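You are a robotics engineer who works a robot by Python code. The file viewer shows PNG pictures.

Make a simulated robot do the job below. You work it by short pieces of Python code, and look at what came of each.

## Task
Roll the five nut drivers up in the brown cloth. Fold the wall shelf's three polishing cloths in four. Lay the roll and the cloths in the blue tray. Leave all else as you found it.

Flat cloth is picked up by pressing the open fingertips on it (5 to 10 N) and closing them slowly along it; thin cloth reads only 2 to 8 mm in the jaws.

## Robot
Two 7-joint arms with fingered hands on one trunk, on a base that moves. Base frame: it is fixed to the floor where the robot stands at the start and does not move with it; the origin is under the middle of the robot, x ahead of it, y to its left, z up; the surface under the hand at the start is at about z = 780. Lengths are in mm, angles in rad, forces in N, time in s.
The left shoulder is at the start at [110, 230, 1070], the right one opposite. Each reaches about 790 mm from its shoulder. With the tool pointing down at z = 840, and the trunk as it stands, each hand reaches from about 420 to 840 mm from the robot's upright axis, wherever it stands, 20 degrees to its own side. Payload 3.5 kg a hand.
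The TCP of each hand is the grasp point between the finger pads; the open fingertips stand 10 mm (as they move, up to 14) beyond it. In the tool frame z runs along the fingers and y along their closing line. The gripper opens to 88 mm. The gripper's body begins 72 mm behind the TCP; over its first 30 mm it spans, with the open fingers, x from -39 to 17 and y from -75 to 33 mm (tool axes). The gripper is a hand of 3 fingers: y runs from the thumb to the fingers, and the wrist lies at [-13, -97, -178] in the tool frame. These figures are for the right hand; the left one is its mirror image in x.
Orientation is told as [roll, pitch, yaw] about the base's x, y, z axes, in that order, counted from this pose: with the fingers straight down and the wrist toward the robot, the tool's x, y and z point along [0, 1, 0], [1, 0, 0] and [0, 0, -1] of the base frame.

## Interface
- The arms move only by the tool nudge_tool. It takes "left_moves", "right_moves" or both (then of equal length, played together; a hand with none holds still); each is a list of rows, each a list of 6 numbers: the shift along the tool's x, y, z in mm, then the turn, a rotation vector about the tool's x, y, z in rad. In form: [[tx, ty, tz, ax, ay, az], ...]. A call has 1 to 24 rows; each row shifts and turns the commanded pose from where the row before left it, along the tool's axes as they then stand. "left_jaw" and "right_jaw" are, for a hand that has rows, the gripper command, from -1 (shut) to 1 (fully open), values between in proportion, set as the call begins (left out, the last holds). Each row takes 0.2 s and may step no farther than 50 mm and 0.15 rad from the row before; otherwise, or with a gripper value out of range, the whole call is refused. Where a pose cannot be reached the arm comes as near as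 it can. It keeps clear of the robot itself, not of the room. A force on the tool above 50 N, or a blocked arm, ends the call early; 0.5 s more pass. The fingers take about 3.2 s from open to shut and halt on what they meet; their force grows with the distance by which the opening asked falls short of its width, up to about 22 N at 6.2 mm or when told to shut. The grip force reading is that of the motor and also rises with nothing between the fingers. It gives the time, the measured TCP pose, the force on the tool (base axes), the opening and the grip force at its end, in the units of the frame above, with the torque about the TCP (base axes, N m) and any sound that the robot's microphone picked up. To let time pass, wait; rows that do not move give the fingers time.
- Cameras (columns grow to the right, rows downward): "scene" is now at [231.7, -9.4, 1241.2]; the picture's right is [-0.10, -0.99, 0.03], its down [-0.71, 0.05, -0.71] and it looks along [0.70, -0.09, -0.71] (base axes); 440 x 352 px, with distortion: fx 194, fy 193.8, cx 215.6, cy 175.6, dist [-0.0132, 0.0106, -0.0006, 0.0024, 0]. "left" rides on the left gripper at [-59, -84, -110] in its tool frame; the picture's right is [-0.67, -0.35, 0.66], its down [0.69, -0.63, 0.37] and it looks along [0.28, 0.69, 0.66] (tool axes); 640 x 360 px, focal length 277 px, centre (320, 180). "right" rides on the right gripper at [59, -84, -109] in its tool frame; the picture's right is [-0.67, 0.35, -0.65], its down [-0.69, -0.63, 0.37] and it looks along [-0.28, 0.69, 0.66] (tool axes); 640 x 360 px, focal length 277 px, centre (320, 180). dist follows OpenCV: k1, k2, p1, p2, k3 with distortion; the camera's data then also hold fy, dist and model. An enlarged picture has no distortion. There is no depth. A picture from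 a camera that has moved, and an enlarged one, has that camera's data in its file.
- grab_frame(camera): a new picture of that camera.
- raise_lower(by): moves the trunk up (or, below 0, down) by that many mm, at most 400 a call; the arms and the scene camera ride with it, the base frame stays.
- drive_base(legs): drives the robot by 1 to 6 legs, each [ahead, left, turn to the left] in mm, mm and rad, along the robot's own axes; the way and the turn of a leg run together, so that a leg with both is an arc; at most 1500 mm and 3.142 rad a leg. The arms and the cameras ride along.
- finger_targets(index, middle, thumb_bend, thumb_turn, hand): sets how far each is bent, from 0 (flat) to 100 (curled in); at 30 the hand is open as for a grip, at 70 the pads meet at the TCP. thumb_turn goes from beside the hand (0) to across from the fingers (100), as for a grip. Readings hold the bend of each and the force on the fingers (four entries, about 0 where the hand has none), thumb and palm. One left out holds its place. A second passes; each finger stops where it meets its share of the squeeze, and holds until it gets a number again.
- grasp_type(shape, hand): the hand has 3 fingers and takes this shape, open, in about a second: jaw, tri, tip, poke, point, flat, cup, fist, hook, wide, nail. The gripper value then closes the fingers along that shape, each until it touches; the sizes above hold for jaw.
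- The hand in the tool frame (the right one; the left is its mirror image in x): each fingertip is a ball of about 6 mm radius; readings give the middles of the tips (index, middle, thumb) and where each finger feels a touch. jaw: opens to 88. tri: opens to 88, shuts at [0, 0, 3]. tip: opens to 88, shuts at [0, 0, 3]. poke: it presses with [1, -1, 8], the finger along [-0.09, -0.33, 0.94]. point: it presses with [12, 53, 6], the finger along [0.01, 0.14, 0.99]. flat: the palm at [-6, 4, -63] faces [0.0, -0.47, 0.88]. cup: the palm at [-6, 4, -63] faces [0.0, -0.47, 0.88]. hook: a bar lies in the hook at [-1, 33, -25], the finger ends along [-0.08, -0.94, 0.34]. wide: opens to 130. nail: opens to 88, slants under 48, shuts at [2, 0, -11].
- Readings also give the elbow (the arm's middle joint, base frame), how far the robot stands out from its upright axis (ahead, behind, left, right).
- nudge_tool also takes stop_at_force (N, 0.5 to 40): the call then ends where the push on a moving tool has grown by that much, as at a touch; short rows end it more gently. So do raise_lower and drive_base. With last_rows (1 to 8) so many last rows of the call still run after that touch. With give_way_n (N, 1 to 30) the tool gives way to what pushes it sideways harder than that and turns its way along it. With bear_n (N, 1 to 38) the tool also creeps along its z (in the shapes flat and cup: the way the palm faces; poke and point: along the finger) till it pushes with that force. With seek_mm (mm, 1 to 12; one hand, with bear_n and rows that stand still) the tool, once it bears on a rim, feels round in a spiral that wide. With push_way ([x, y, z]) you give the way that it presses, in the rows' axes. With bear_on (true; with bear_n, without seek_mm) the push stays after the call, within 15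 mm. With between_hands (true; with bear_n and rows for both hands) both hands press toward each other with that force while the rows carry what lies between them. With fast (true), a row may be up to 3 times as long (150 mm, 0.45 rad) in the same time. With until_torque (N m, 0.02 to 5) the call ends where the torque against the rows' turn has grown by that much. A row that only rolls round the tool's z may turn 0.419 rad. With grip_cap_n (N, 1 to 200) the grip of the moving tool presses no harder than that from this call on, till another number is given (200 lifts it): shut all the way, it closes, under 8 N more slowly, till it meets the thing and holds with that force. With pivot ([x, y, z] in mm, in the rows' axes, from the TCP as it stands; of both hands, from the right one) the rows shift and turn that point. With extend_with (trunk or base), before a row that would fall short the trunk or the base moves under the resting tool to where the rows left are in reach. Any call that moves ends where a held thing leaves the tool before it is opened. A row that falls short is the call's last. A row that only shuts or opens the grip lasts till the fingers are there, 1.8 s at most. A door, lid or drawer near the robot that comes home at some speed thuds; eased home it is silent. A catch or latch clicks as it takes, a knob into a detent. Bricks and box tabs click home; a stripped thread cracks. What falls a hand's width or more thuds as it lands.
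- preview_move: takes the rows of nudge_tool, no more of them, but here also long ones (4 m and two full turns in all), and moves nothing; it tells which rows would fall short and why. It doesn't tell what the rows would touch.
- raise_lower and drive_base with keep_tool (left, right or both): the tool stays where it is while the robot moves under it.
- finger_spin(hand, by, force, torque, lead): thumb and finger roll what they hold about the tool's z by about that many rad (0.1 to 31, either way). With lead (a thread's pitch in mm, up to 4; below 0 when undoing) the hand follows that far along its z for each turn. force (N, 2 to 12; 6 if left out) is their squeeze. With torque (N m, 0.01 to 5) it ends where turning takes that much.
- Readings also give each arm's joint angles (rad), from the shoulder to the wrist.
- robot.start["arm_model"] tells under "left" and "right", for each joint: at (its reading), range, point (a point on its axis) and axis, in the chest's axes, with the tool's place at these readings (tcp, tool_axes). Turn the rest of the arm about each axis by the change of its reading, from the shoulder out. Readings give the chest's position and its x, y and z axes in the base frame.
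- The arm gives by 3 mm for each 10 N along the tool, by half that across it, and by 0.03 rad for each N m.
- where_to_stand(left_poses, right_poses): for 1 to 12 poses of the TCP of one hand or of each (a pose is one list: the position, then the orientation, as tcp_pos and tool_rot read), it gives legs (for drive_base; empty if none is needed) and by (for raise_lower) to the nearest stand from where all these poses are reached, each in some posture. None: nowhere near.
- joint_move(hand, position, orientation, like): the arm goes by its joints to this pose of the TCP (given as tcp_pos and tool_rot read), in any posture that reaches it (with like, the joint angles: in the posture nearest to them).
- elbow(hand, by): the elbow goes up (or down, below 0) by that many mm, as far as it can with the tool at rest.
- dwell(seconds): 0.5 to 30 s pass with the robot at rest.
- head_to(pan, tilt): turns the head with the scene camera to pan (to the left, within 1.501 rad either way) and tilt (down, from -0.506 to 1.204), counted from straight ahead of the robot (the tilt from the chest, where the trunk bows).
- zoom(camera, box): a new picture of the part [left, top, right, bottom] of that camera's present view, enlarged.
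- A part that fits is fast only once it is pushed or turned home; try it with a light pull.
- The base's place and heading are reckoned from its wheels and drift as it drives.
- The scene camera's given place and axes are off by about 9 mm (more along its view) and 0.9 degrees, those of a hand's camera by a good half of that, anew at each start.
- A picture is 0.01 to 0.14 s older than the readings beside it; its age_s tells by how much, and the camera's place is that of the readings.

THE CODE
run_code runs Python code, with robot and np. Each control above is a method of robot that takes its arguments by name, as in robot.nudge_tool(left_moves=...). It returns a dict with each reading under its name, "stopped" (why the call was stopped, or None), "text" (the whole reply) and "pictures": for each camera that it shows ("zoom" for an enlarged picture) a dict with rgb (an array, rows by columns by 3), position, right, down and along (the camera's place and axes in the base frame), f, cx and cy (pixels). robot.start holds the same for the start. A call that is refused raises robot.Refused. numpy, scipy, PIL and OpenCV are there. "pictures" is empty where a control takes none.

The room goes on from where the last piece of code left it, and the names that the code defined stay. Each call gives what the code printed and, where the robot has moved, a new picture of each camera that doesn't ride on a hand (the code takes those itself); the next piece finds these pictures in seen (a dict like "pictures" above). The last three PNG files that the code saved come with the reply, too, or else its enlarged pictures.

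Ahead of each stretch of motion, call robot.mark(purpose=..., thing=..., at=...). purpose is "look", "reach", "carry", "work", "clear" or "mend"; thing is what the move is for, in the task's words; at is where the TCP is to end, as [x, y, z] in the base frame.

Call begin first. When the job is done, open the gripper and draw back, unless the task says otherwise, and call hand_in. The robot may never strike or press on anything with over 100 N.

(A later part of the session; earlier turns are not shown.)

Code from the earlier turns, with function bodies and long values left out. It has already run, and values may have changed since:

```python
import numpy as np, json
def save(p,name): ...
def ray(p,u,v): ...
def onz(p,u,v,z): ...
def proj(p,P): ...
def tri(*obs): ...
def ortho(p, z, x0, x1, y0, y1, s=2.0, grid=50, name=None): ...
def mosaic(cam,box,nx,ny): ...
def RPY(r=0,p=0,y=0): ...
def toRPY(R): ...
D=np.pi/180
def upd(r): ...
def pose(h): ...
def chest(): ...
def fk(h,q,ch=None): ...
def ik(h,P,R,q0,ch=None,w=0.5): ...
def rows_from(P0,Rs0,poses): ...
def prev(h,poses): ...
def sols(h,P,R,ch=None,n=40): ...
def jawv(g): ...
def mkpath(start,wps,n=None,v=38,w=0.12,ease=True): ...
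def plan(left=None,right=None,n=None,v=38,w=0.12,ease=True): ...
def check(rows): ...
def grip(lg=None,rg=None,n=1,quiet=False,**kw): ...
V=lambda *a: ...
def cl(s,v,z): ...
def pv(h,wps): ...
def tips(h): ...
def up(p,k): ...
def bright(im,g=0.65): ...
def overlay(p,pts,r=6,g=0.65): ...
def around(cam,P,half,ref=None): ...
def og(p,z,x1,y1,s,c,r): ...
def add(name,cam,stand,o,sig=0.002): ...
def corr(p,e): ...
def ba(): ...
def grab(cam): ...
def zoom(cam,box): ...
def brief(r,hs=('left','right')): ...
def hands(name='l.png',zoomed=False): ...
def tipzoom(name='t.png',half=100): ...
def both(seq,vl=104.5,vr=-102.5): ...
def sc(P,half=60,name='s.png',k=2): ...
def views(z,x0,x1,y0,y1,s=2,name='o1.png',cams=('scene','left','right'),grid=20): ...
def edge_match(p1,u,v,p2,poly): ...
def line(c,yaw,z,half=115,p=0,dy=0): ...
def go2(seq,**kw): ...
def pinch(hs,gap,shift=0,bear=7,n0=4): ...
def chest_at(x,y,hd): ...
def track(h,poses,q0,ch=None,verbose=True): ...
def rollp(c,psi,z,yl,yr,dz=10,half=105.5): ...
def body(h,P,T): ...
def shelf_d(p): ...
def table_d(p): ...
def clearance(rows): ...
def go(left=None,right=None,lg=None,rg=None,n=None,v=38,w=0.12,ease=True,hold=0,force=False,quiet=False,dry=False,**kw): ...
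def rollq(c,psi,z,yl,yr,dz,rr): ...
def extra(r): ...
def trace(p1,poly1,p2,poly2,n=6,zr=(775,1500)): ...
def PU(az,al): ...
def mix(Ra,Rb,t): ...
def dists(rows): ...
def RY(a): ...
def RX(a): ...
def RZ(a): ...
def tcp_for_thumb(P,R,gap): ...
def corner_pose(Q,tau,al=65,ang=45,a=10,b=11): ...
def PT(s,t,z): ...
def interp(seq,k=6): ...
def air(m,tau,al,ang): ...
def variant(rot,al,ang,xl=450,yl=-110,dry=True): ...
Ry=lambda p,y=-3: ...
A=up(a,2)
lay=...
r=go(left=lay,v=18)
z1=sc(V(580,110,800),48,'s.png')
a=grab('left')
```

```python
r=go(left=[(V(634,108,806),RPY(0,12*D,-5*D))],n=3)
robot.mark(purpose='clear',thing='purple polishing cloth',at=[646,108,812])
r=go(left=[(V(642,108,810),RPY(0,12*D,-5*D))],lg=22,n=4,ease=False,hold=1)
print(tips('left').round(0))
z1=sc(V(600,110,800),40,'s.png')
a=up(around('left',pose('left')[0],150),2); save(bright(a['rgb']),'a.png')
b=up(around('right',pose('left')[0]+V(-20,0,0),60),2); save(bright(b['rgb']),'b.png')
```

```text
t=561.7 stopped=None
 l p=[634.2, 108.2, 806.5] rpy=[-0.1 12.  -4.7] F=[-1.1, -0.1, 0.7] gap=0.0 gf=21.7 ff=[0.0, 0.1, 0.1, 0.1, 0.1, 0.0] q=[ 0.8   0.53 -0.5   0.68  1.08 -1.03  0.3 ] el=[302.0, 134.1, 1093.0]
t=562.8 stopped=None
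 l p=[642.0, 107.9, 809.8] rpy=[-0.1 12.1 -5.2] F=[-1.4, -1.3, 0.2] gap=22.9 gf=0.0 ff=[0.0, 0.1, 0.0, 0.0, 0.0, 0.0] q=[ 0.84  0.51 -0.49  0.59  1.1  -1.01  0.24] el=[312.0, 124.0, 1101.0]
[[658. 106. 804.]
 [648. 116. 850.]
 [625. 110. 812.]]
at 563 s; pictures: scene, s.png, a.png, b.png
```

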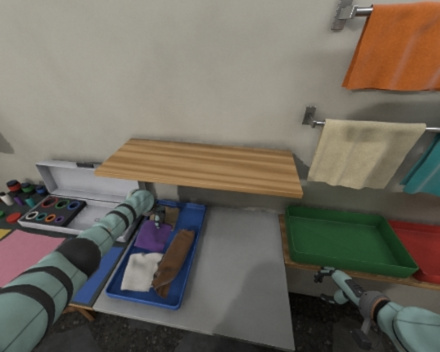

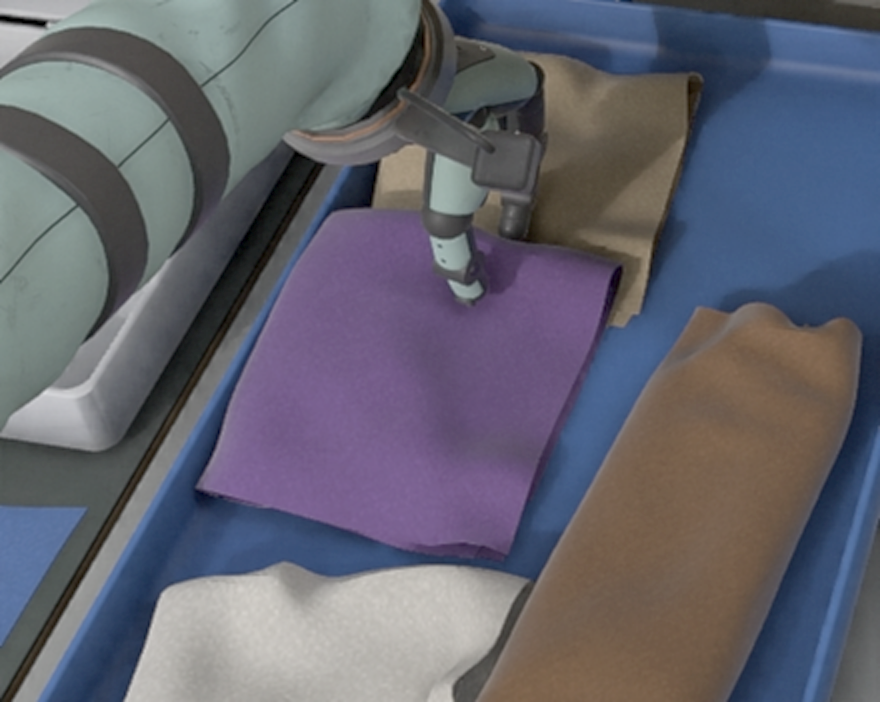

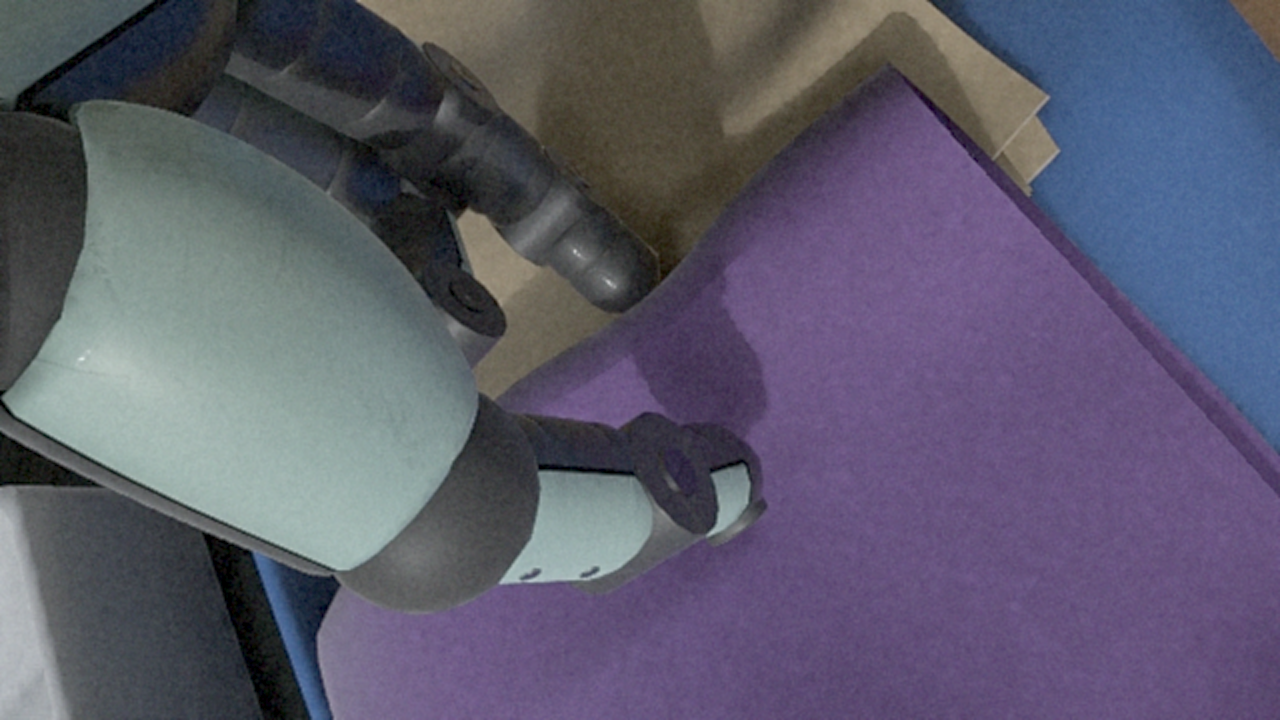

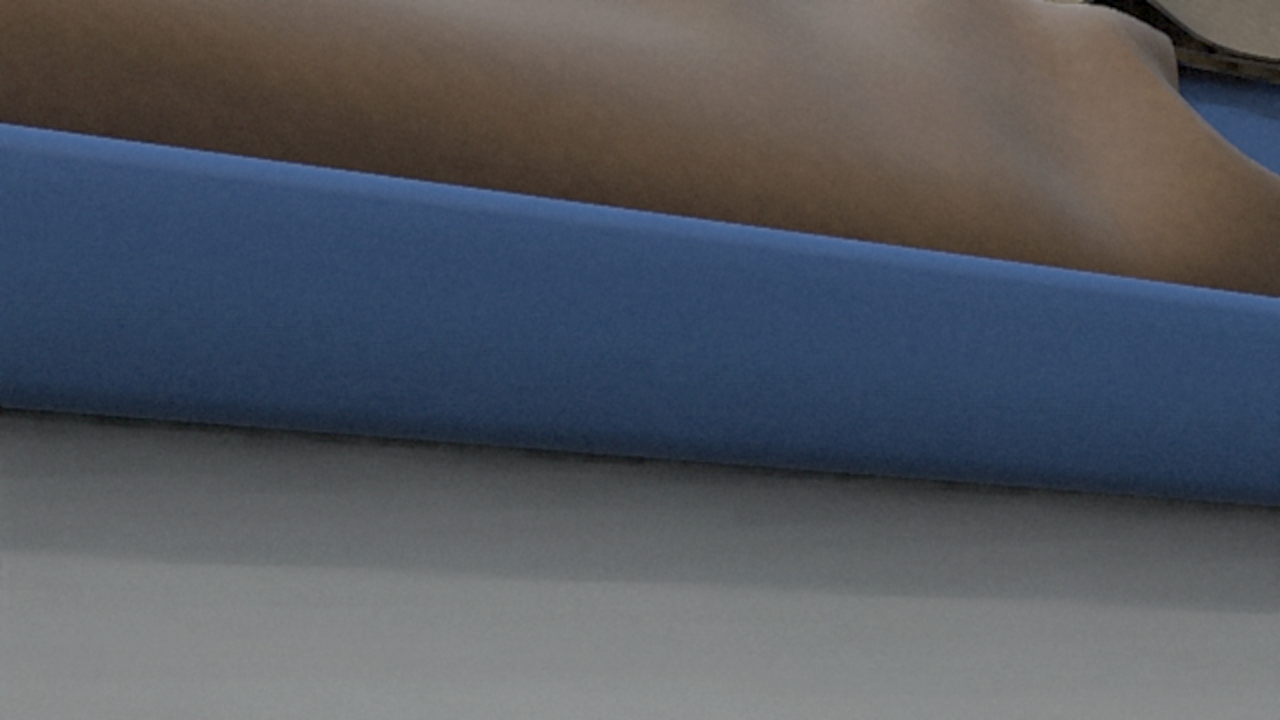

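```python
out=[(V(643,108,838),RPY(0,8*D,-5*D)),(V(590,112,872),RPY(0,0,-5*D)),(V(500,135,915),RPY(0,-5*D,-8*D))]
robot.mark(purpose='clear',thing='purple polishing cloth',at=[400,230,1000])
r=go(left=out,v=32,lg=40)
z1=sc(V(560,80,790),62,'s.png')
a=grab('left'); save(bright(up(a,2)['rgb']),'a.png')
views(790,340,800,-80,220,s=2,cams=('scene','left'))
```

```text
PREVIEW: every row is in reach clearance (shelf,table,wall) {'left': (14, 83, 115)} rows 9
t=565.1 stopped=None
 l p=[498.9, 135.2, 915.2] rpy=[ 0.2 -5.  -7.9] F=[-0.8, -1.6, 1.8] gap=39.9 gf=0.0 ff=[0.0, 0.0, 0.0, 0.0, 0.1, 0.0] q=[ 0.13  0.99 -0.27  1.89  0.96 -1.09  0.76] el=[126.0, 280.0, 1091.0]
at 565 s; pictures: scene, s.png, a.png, o1.png
```

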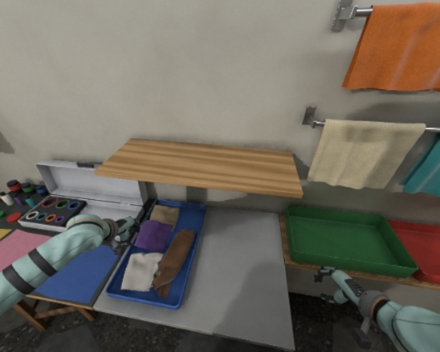

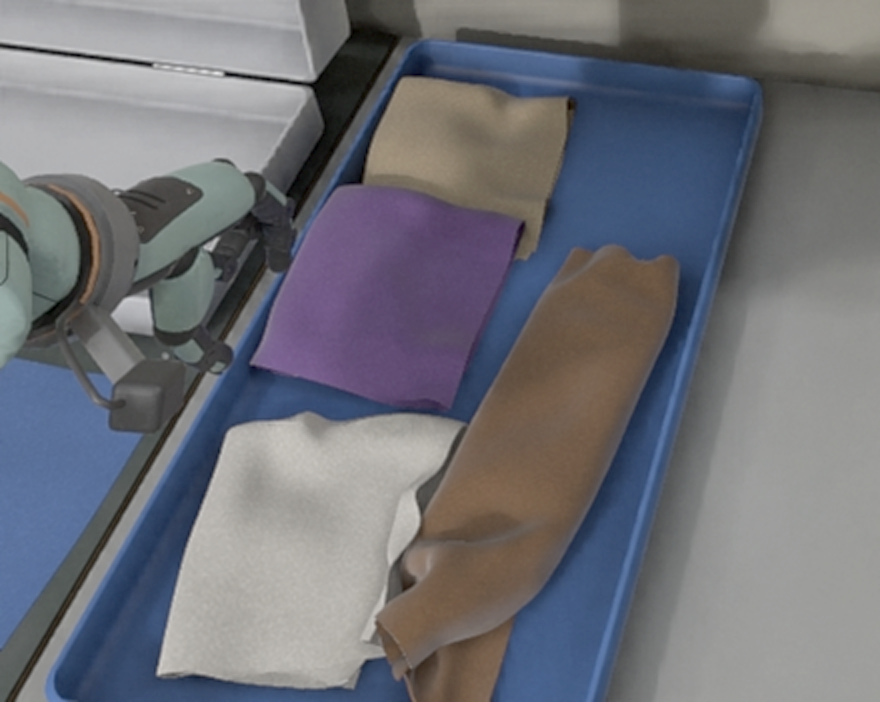

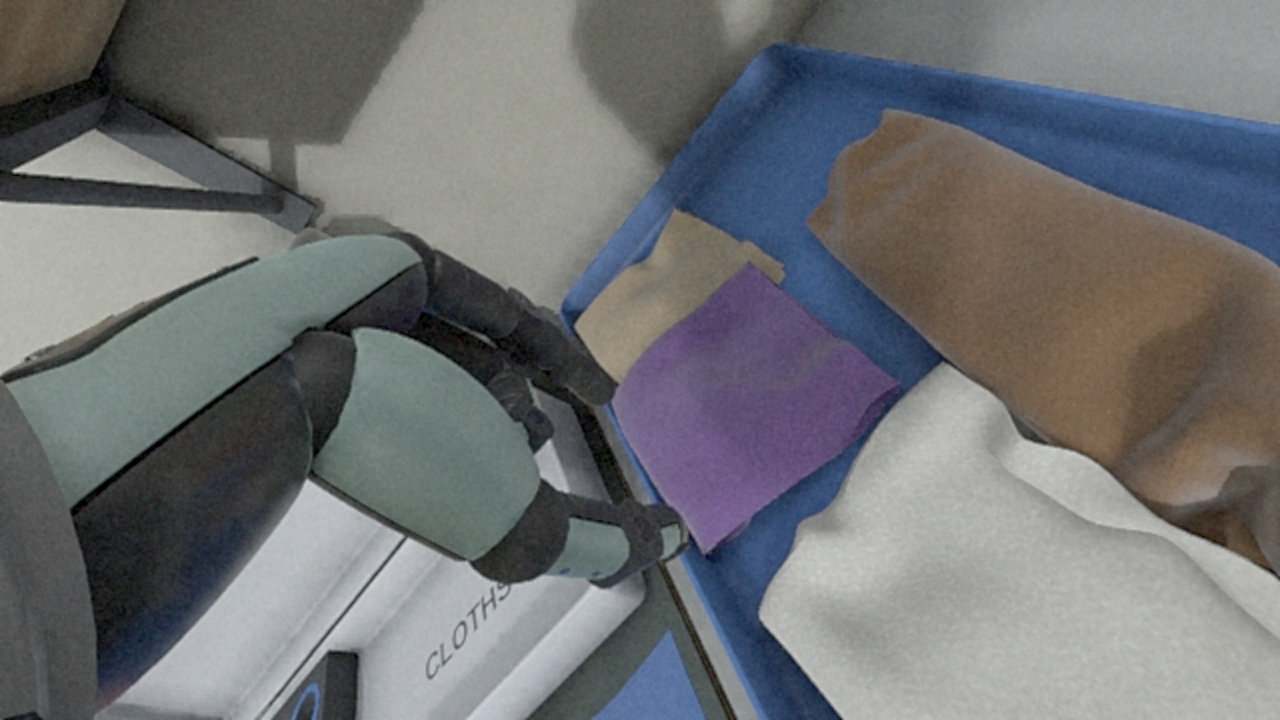

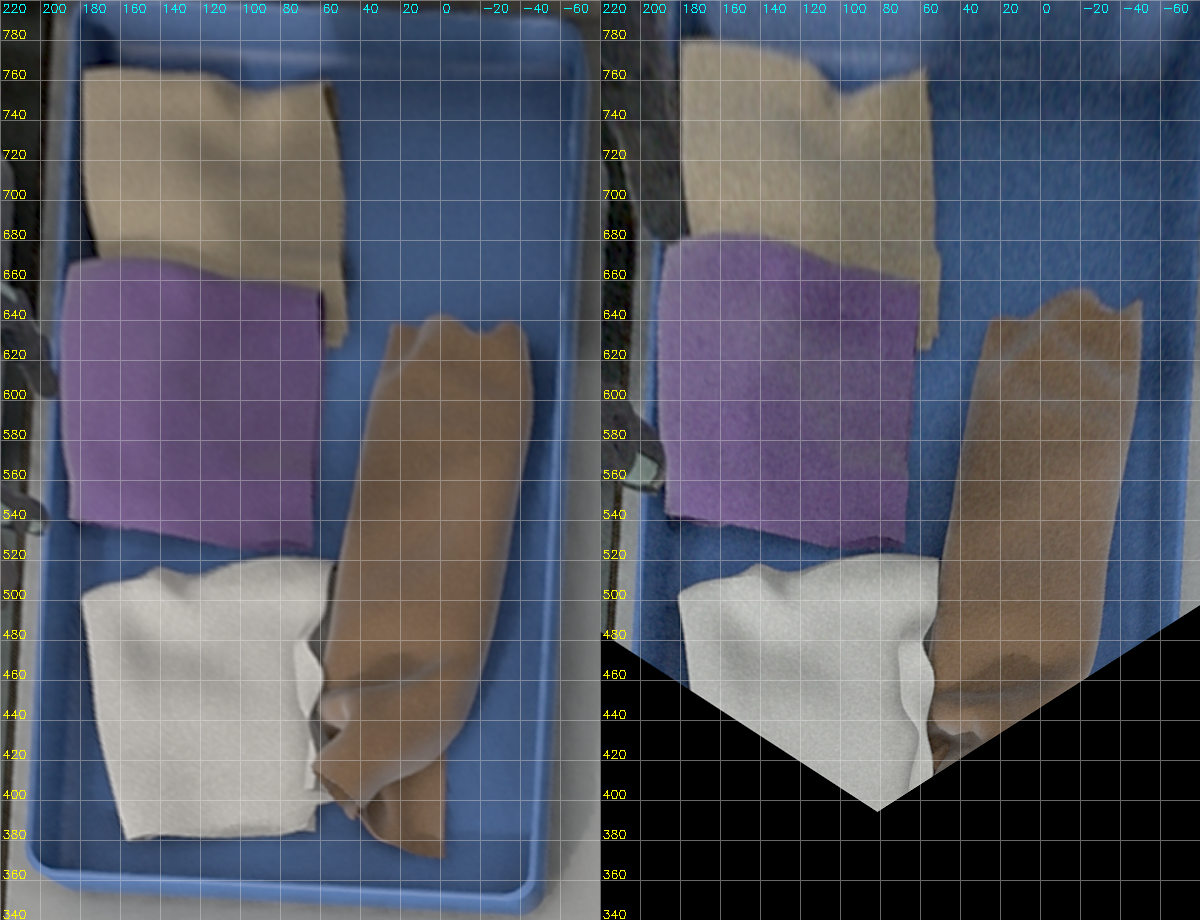

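```python
s1=sc(V(430,60,795),26,'s.png')
s2=sc(V(600,150,795),24,'s2.png')
a=up(around('left',V(600,170,795),90),2); save(bright(a['rgb']),'a.png')
```

```text
at 565 s; pictures: s.png, s2.png, a.png
```

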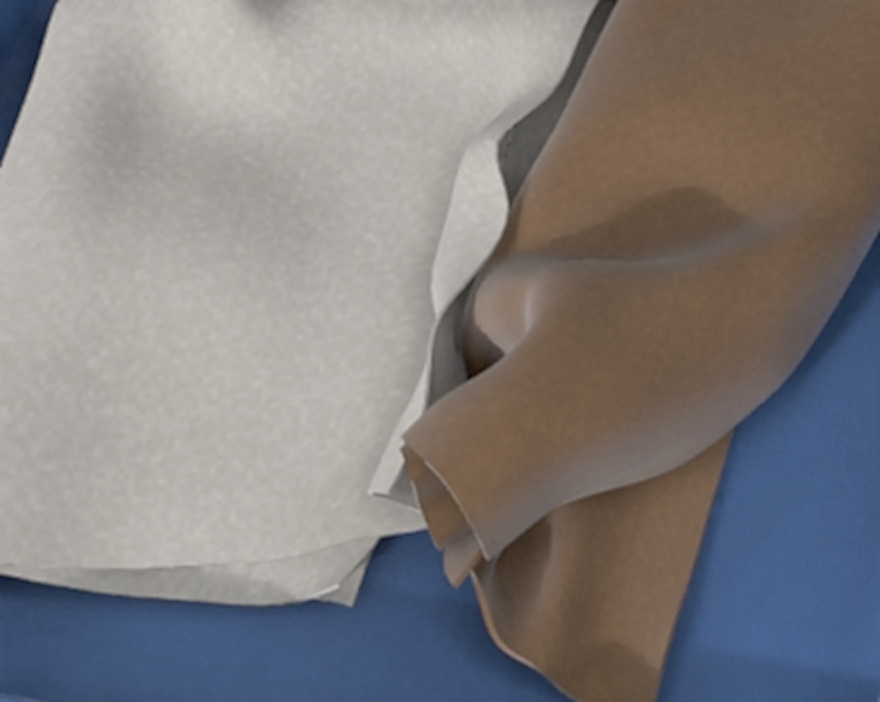

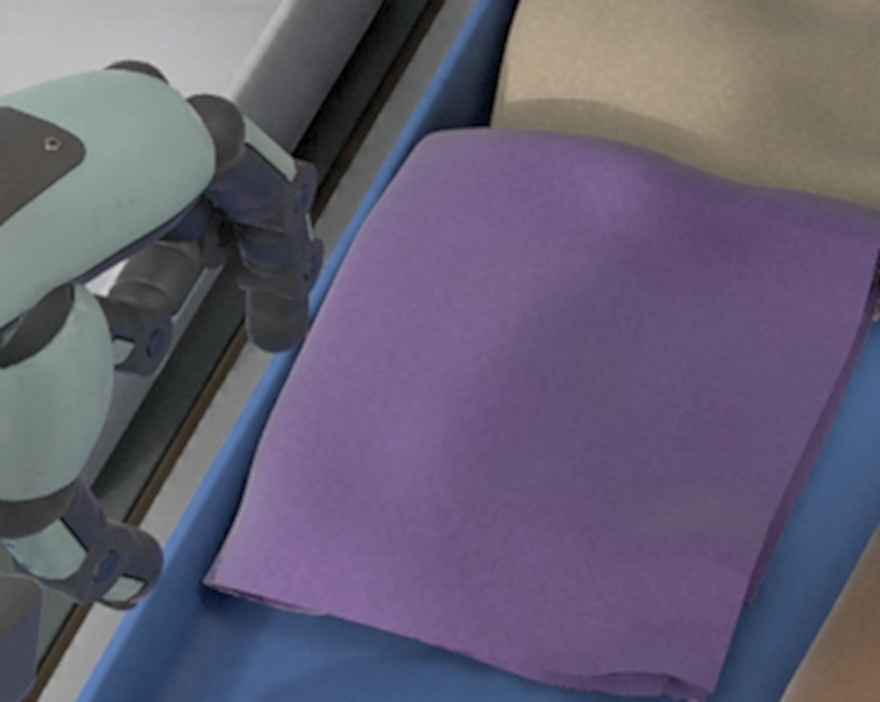

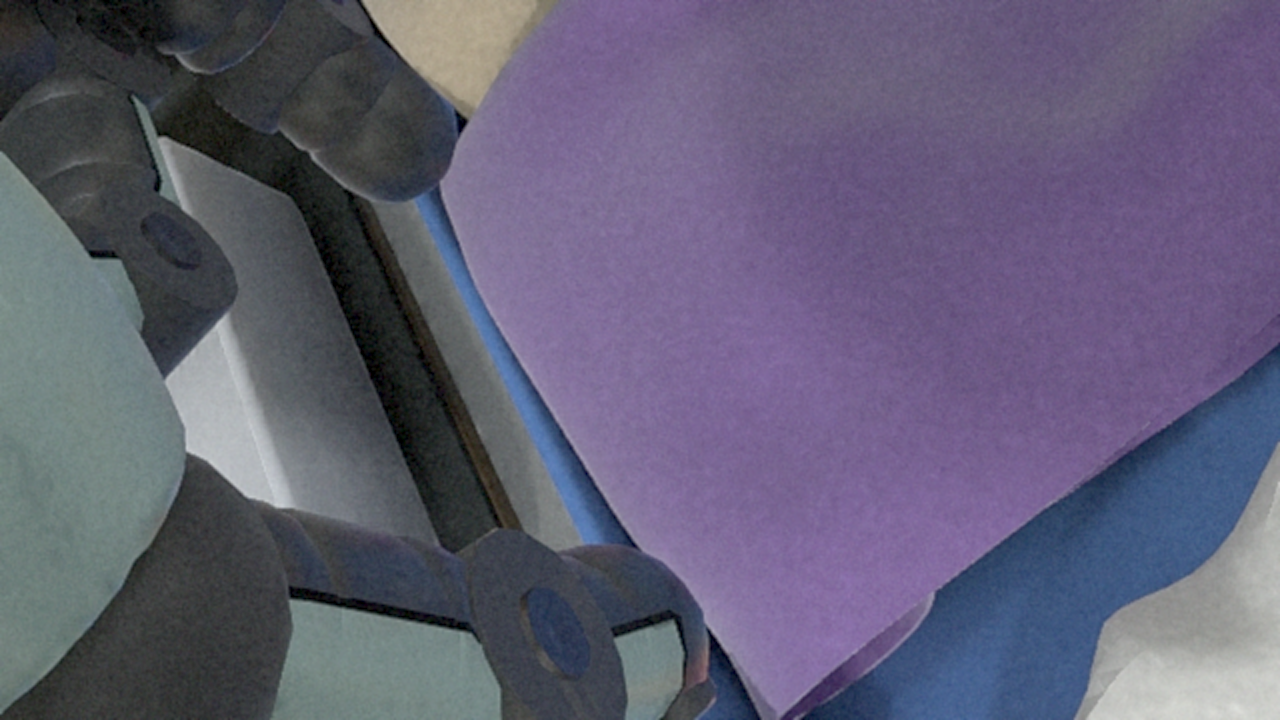

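```python
pr,Rr=pose('right')
robot.mark(purpose='clear',thing='blue tray',at=[410,200,1010])
r=go(left=[(V(450,165,965),RPY(0,-8*D,-10*D)),(V(410,200,1010),RPY(0,-10*D,-12*D))],right=[(pr,Rr)],lg=88,rg=88,v=24,hold=2)
z1=sc(V(560,70,790),66,'s.png')
a=grab('left'); save(bright(up(a,2)['rgb']),'a.png')
st=robot.start['pictures']['scene']; now=grab('scene')
from PIL import Image
im=np.hstack([st['rgb'],now['rgb']]); save(np.array(Image.fromarray(im).resize((1760,704),Image.LANCZOS)),'cmp.png')
```

```text
>> left_mean force: [-1.16, -1.21, 0.13]
right_mean force: [1.67, -1.65, -0.11]
t=567.3 stopped=None
 l p=[410.1, 200.1, 1009.5] rpy=[ -0.2 -10.3 -11.8] F=[-1.1, -1.3, 0.0] gap=84.0 gf=0.1 ff=[0.0, 0.1, 0.1, 0.0, 0.0, 0.0] q=[-0.48  1.32  0.27  2.17  1.23 -0.8   0.56] el=[18.0, 332.0, 1202.0]
 r p=[399.8, -439.3, 920.3] rpy=[ 15.  -15.2   9.9] F=[1.6, -1.6, -0.1] gap=80.8 gf=0.1 ff=[0.0, 0.1, 0.0, 0.1, 0.0, 0.0] q=[ 1.24  1.33 -2.06  2.21  2.4   0.8  -0.96] el=[205.0, -702.0, 1271.0]
at 569 s; pictures: scene, s.png, a.png, cmp.png
```

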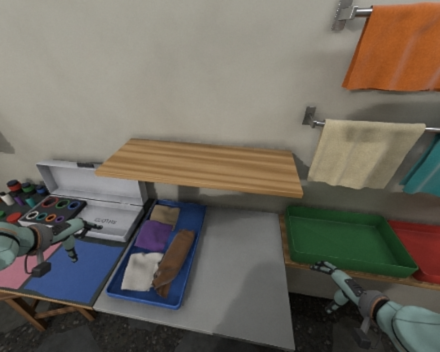

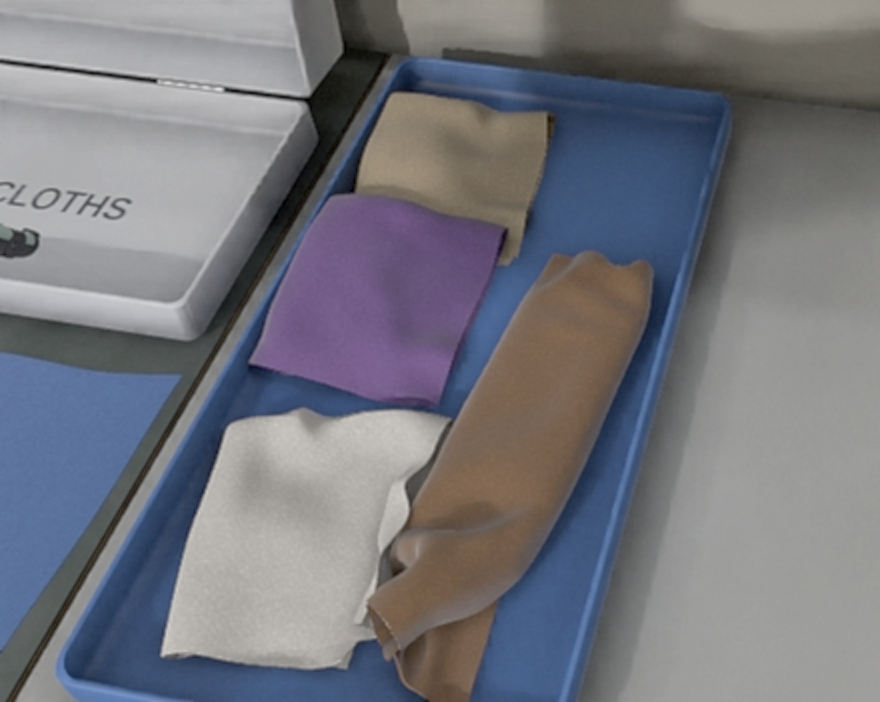

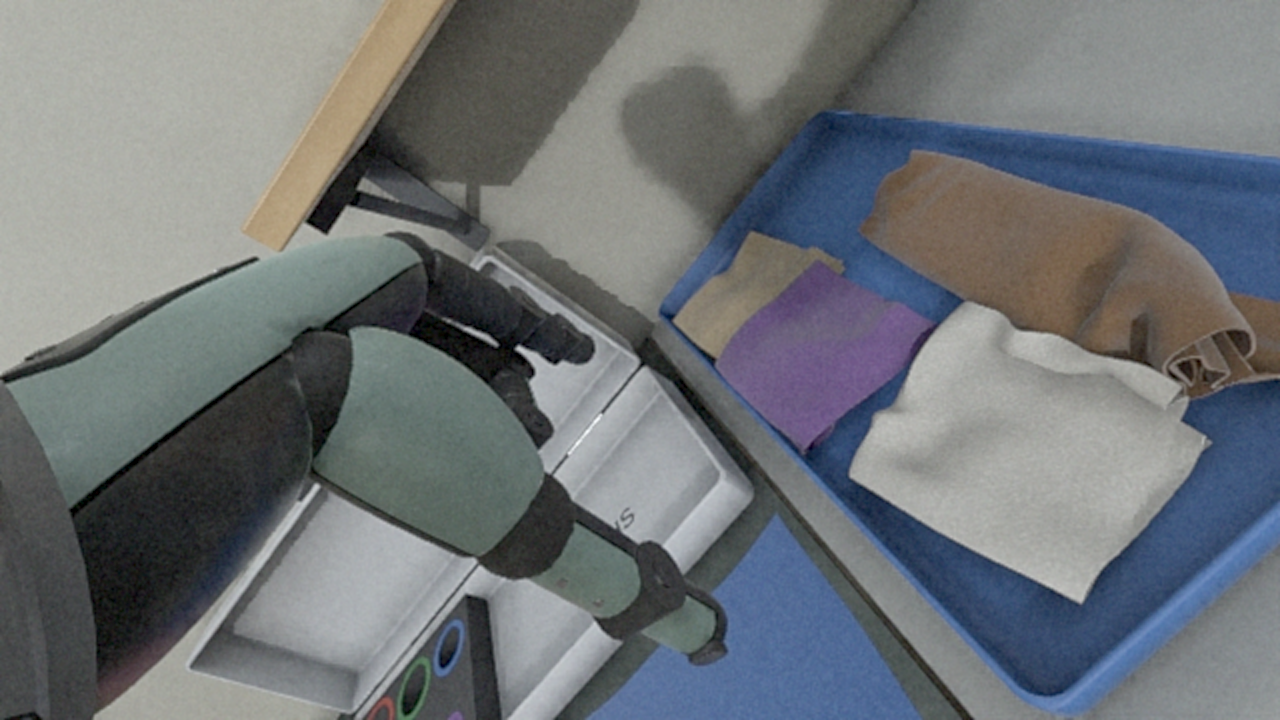

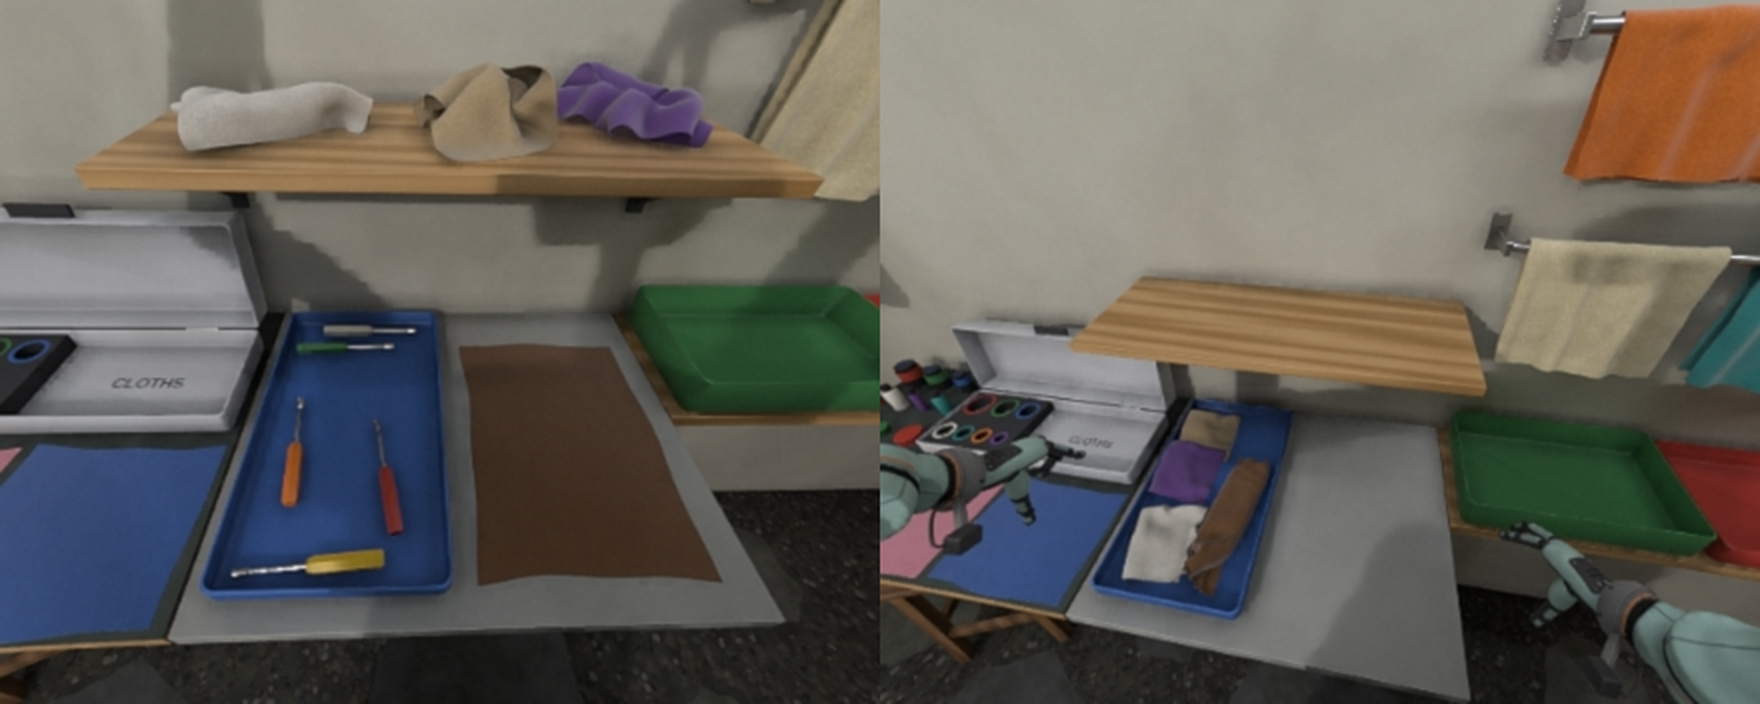

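```python
a=up(around('left',V(410,40,800),45),2); save(bright(a['rgb']),'a.png')
b=grab('right'); save(bright(up(b,2)['rgb']),'b.png')
z=zoom('scene',[0,200,200,352]); save(bright(up(z,2)['rgb']),'s.png')
```

```text
at 573 s; pictures: a.png, b.png, s.png
```

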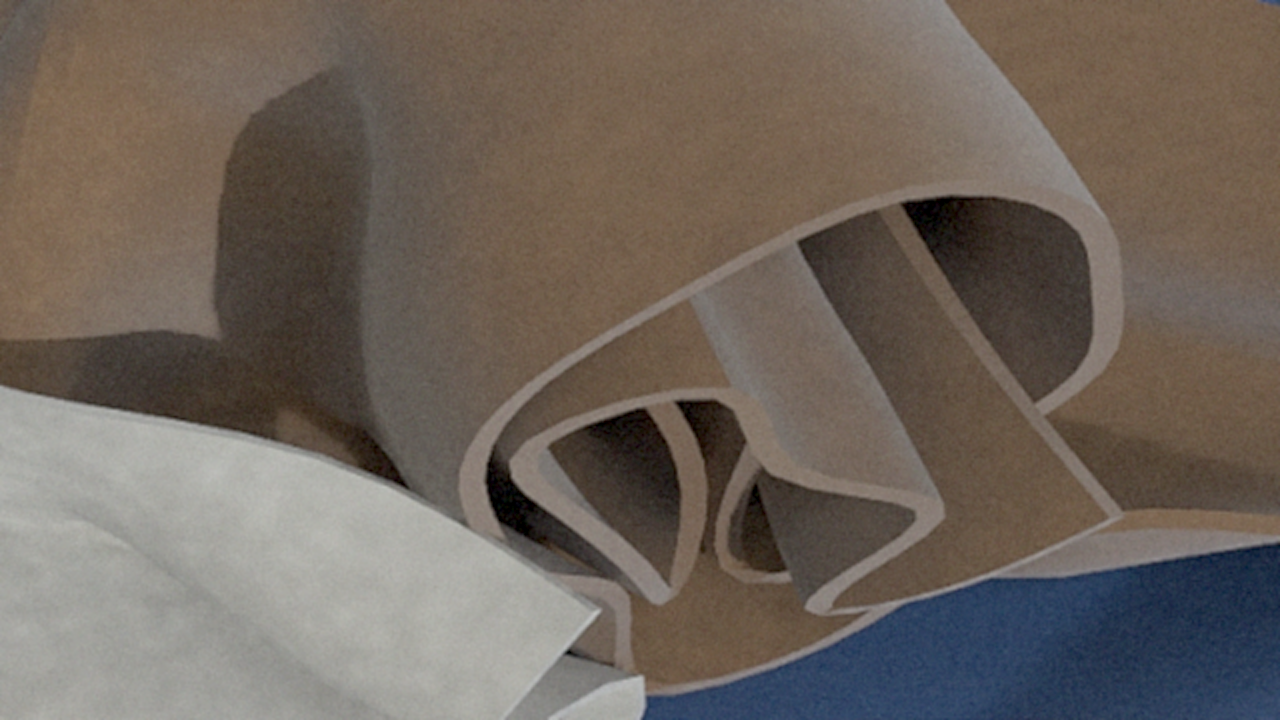

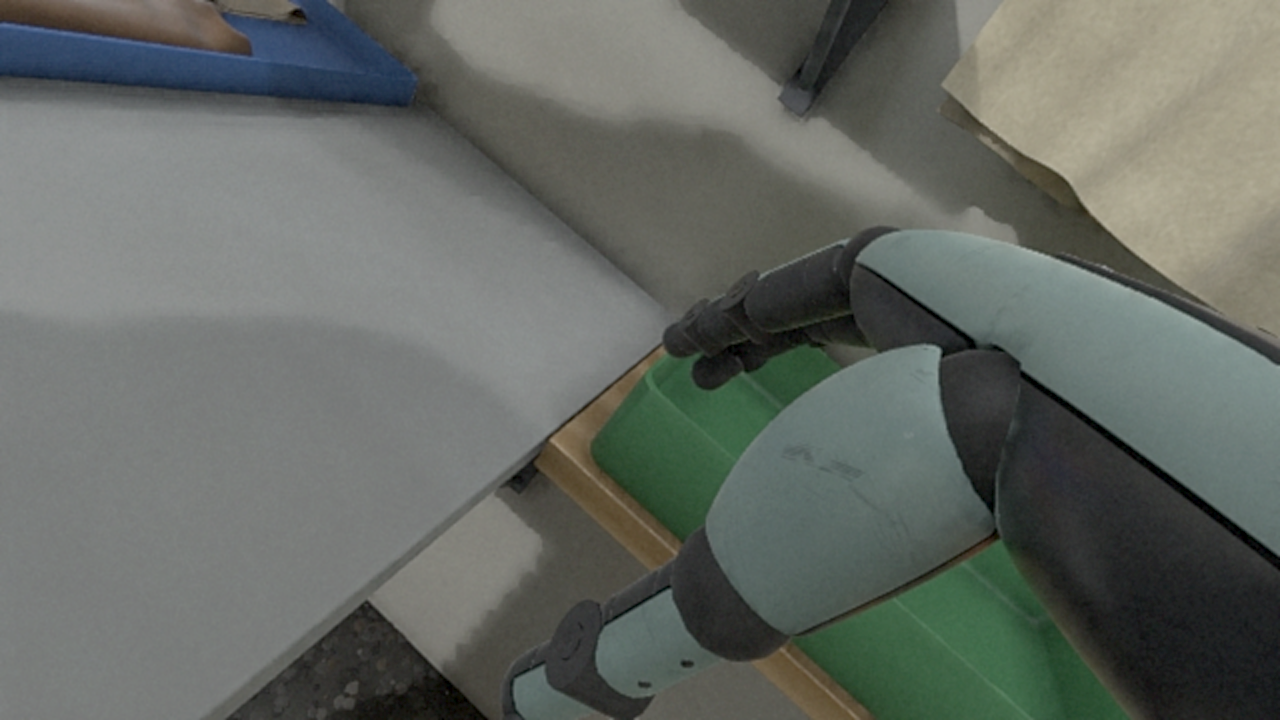

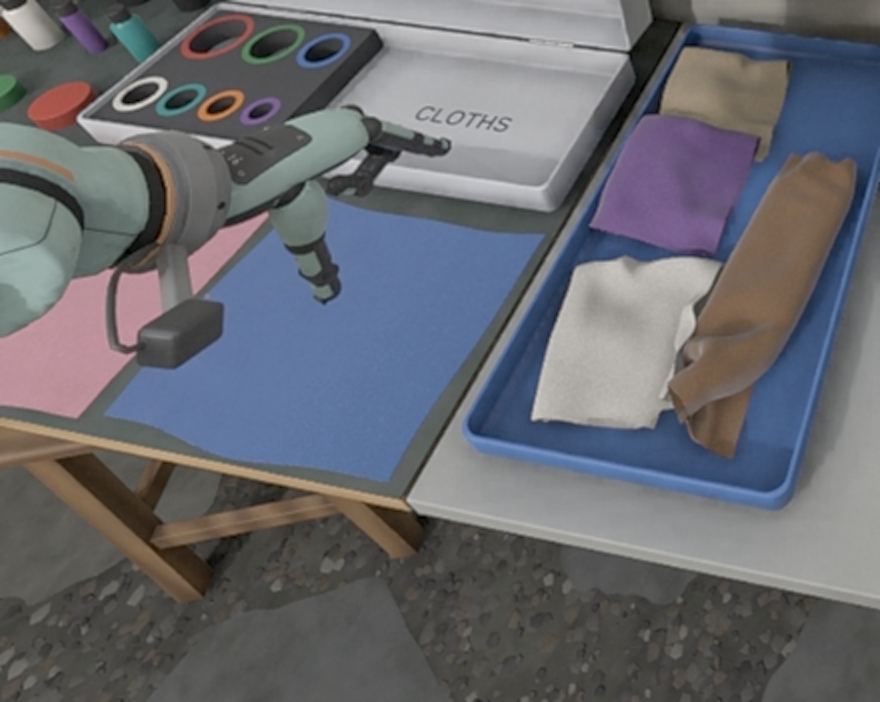

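Request:
hand_in()

```text
Handed in.
```

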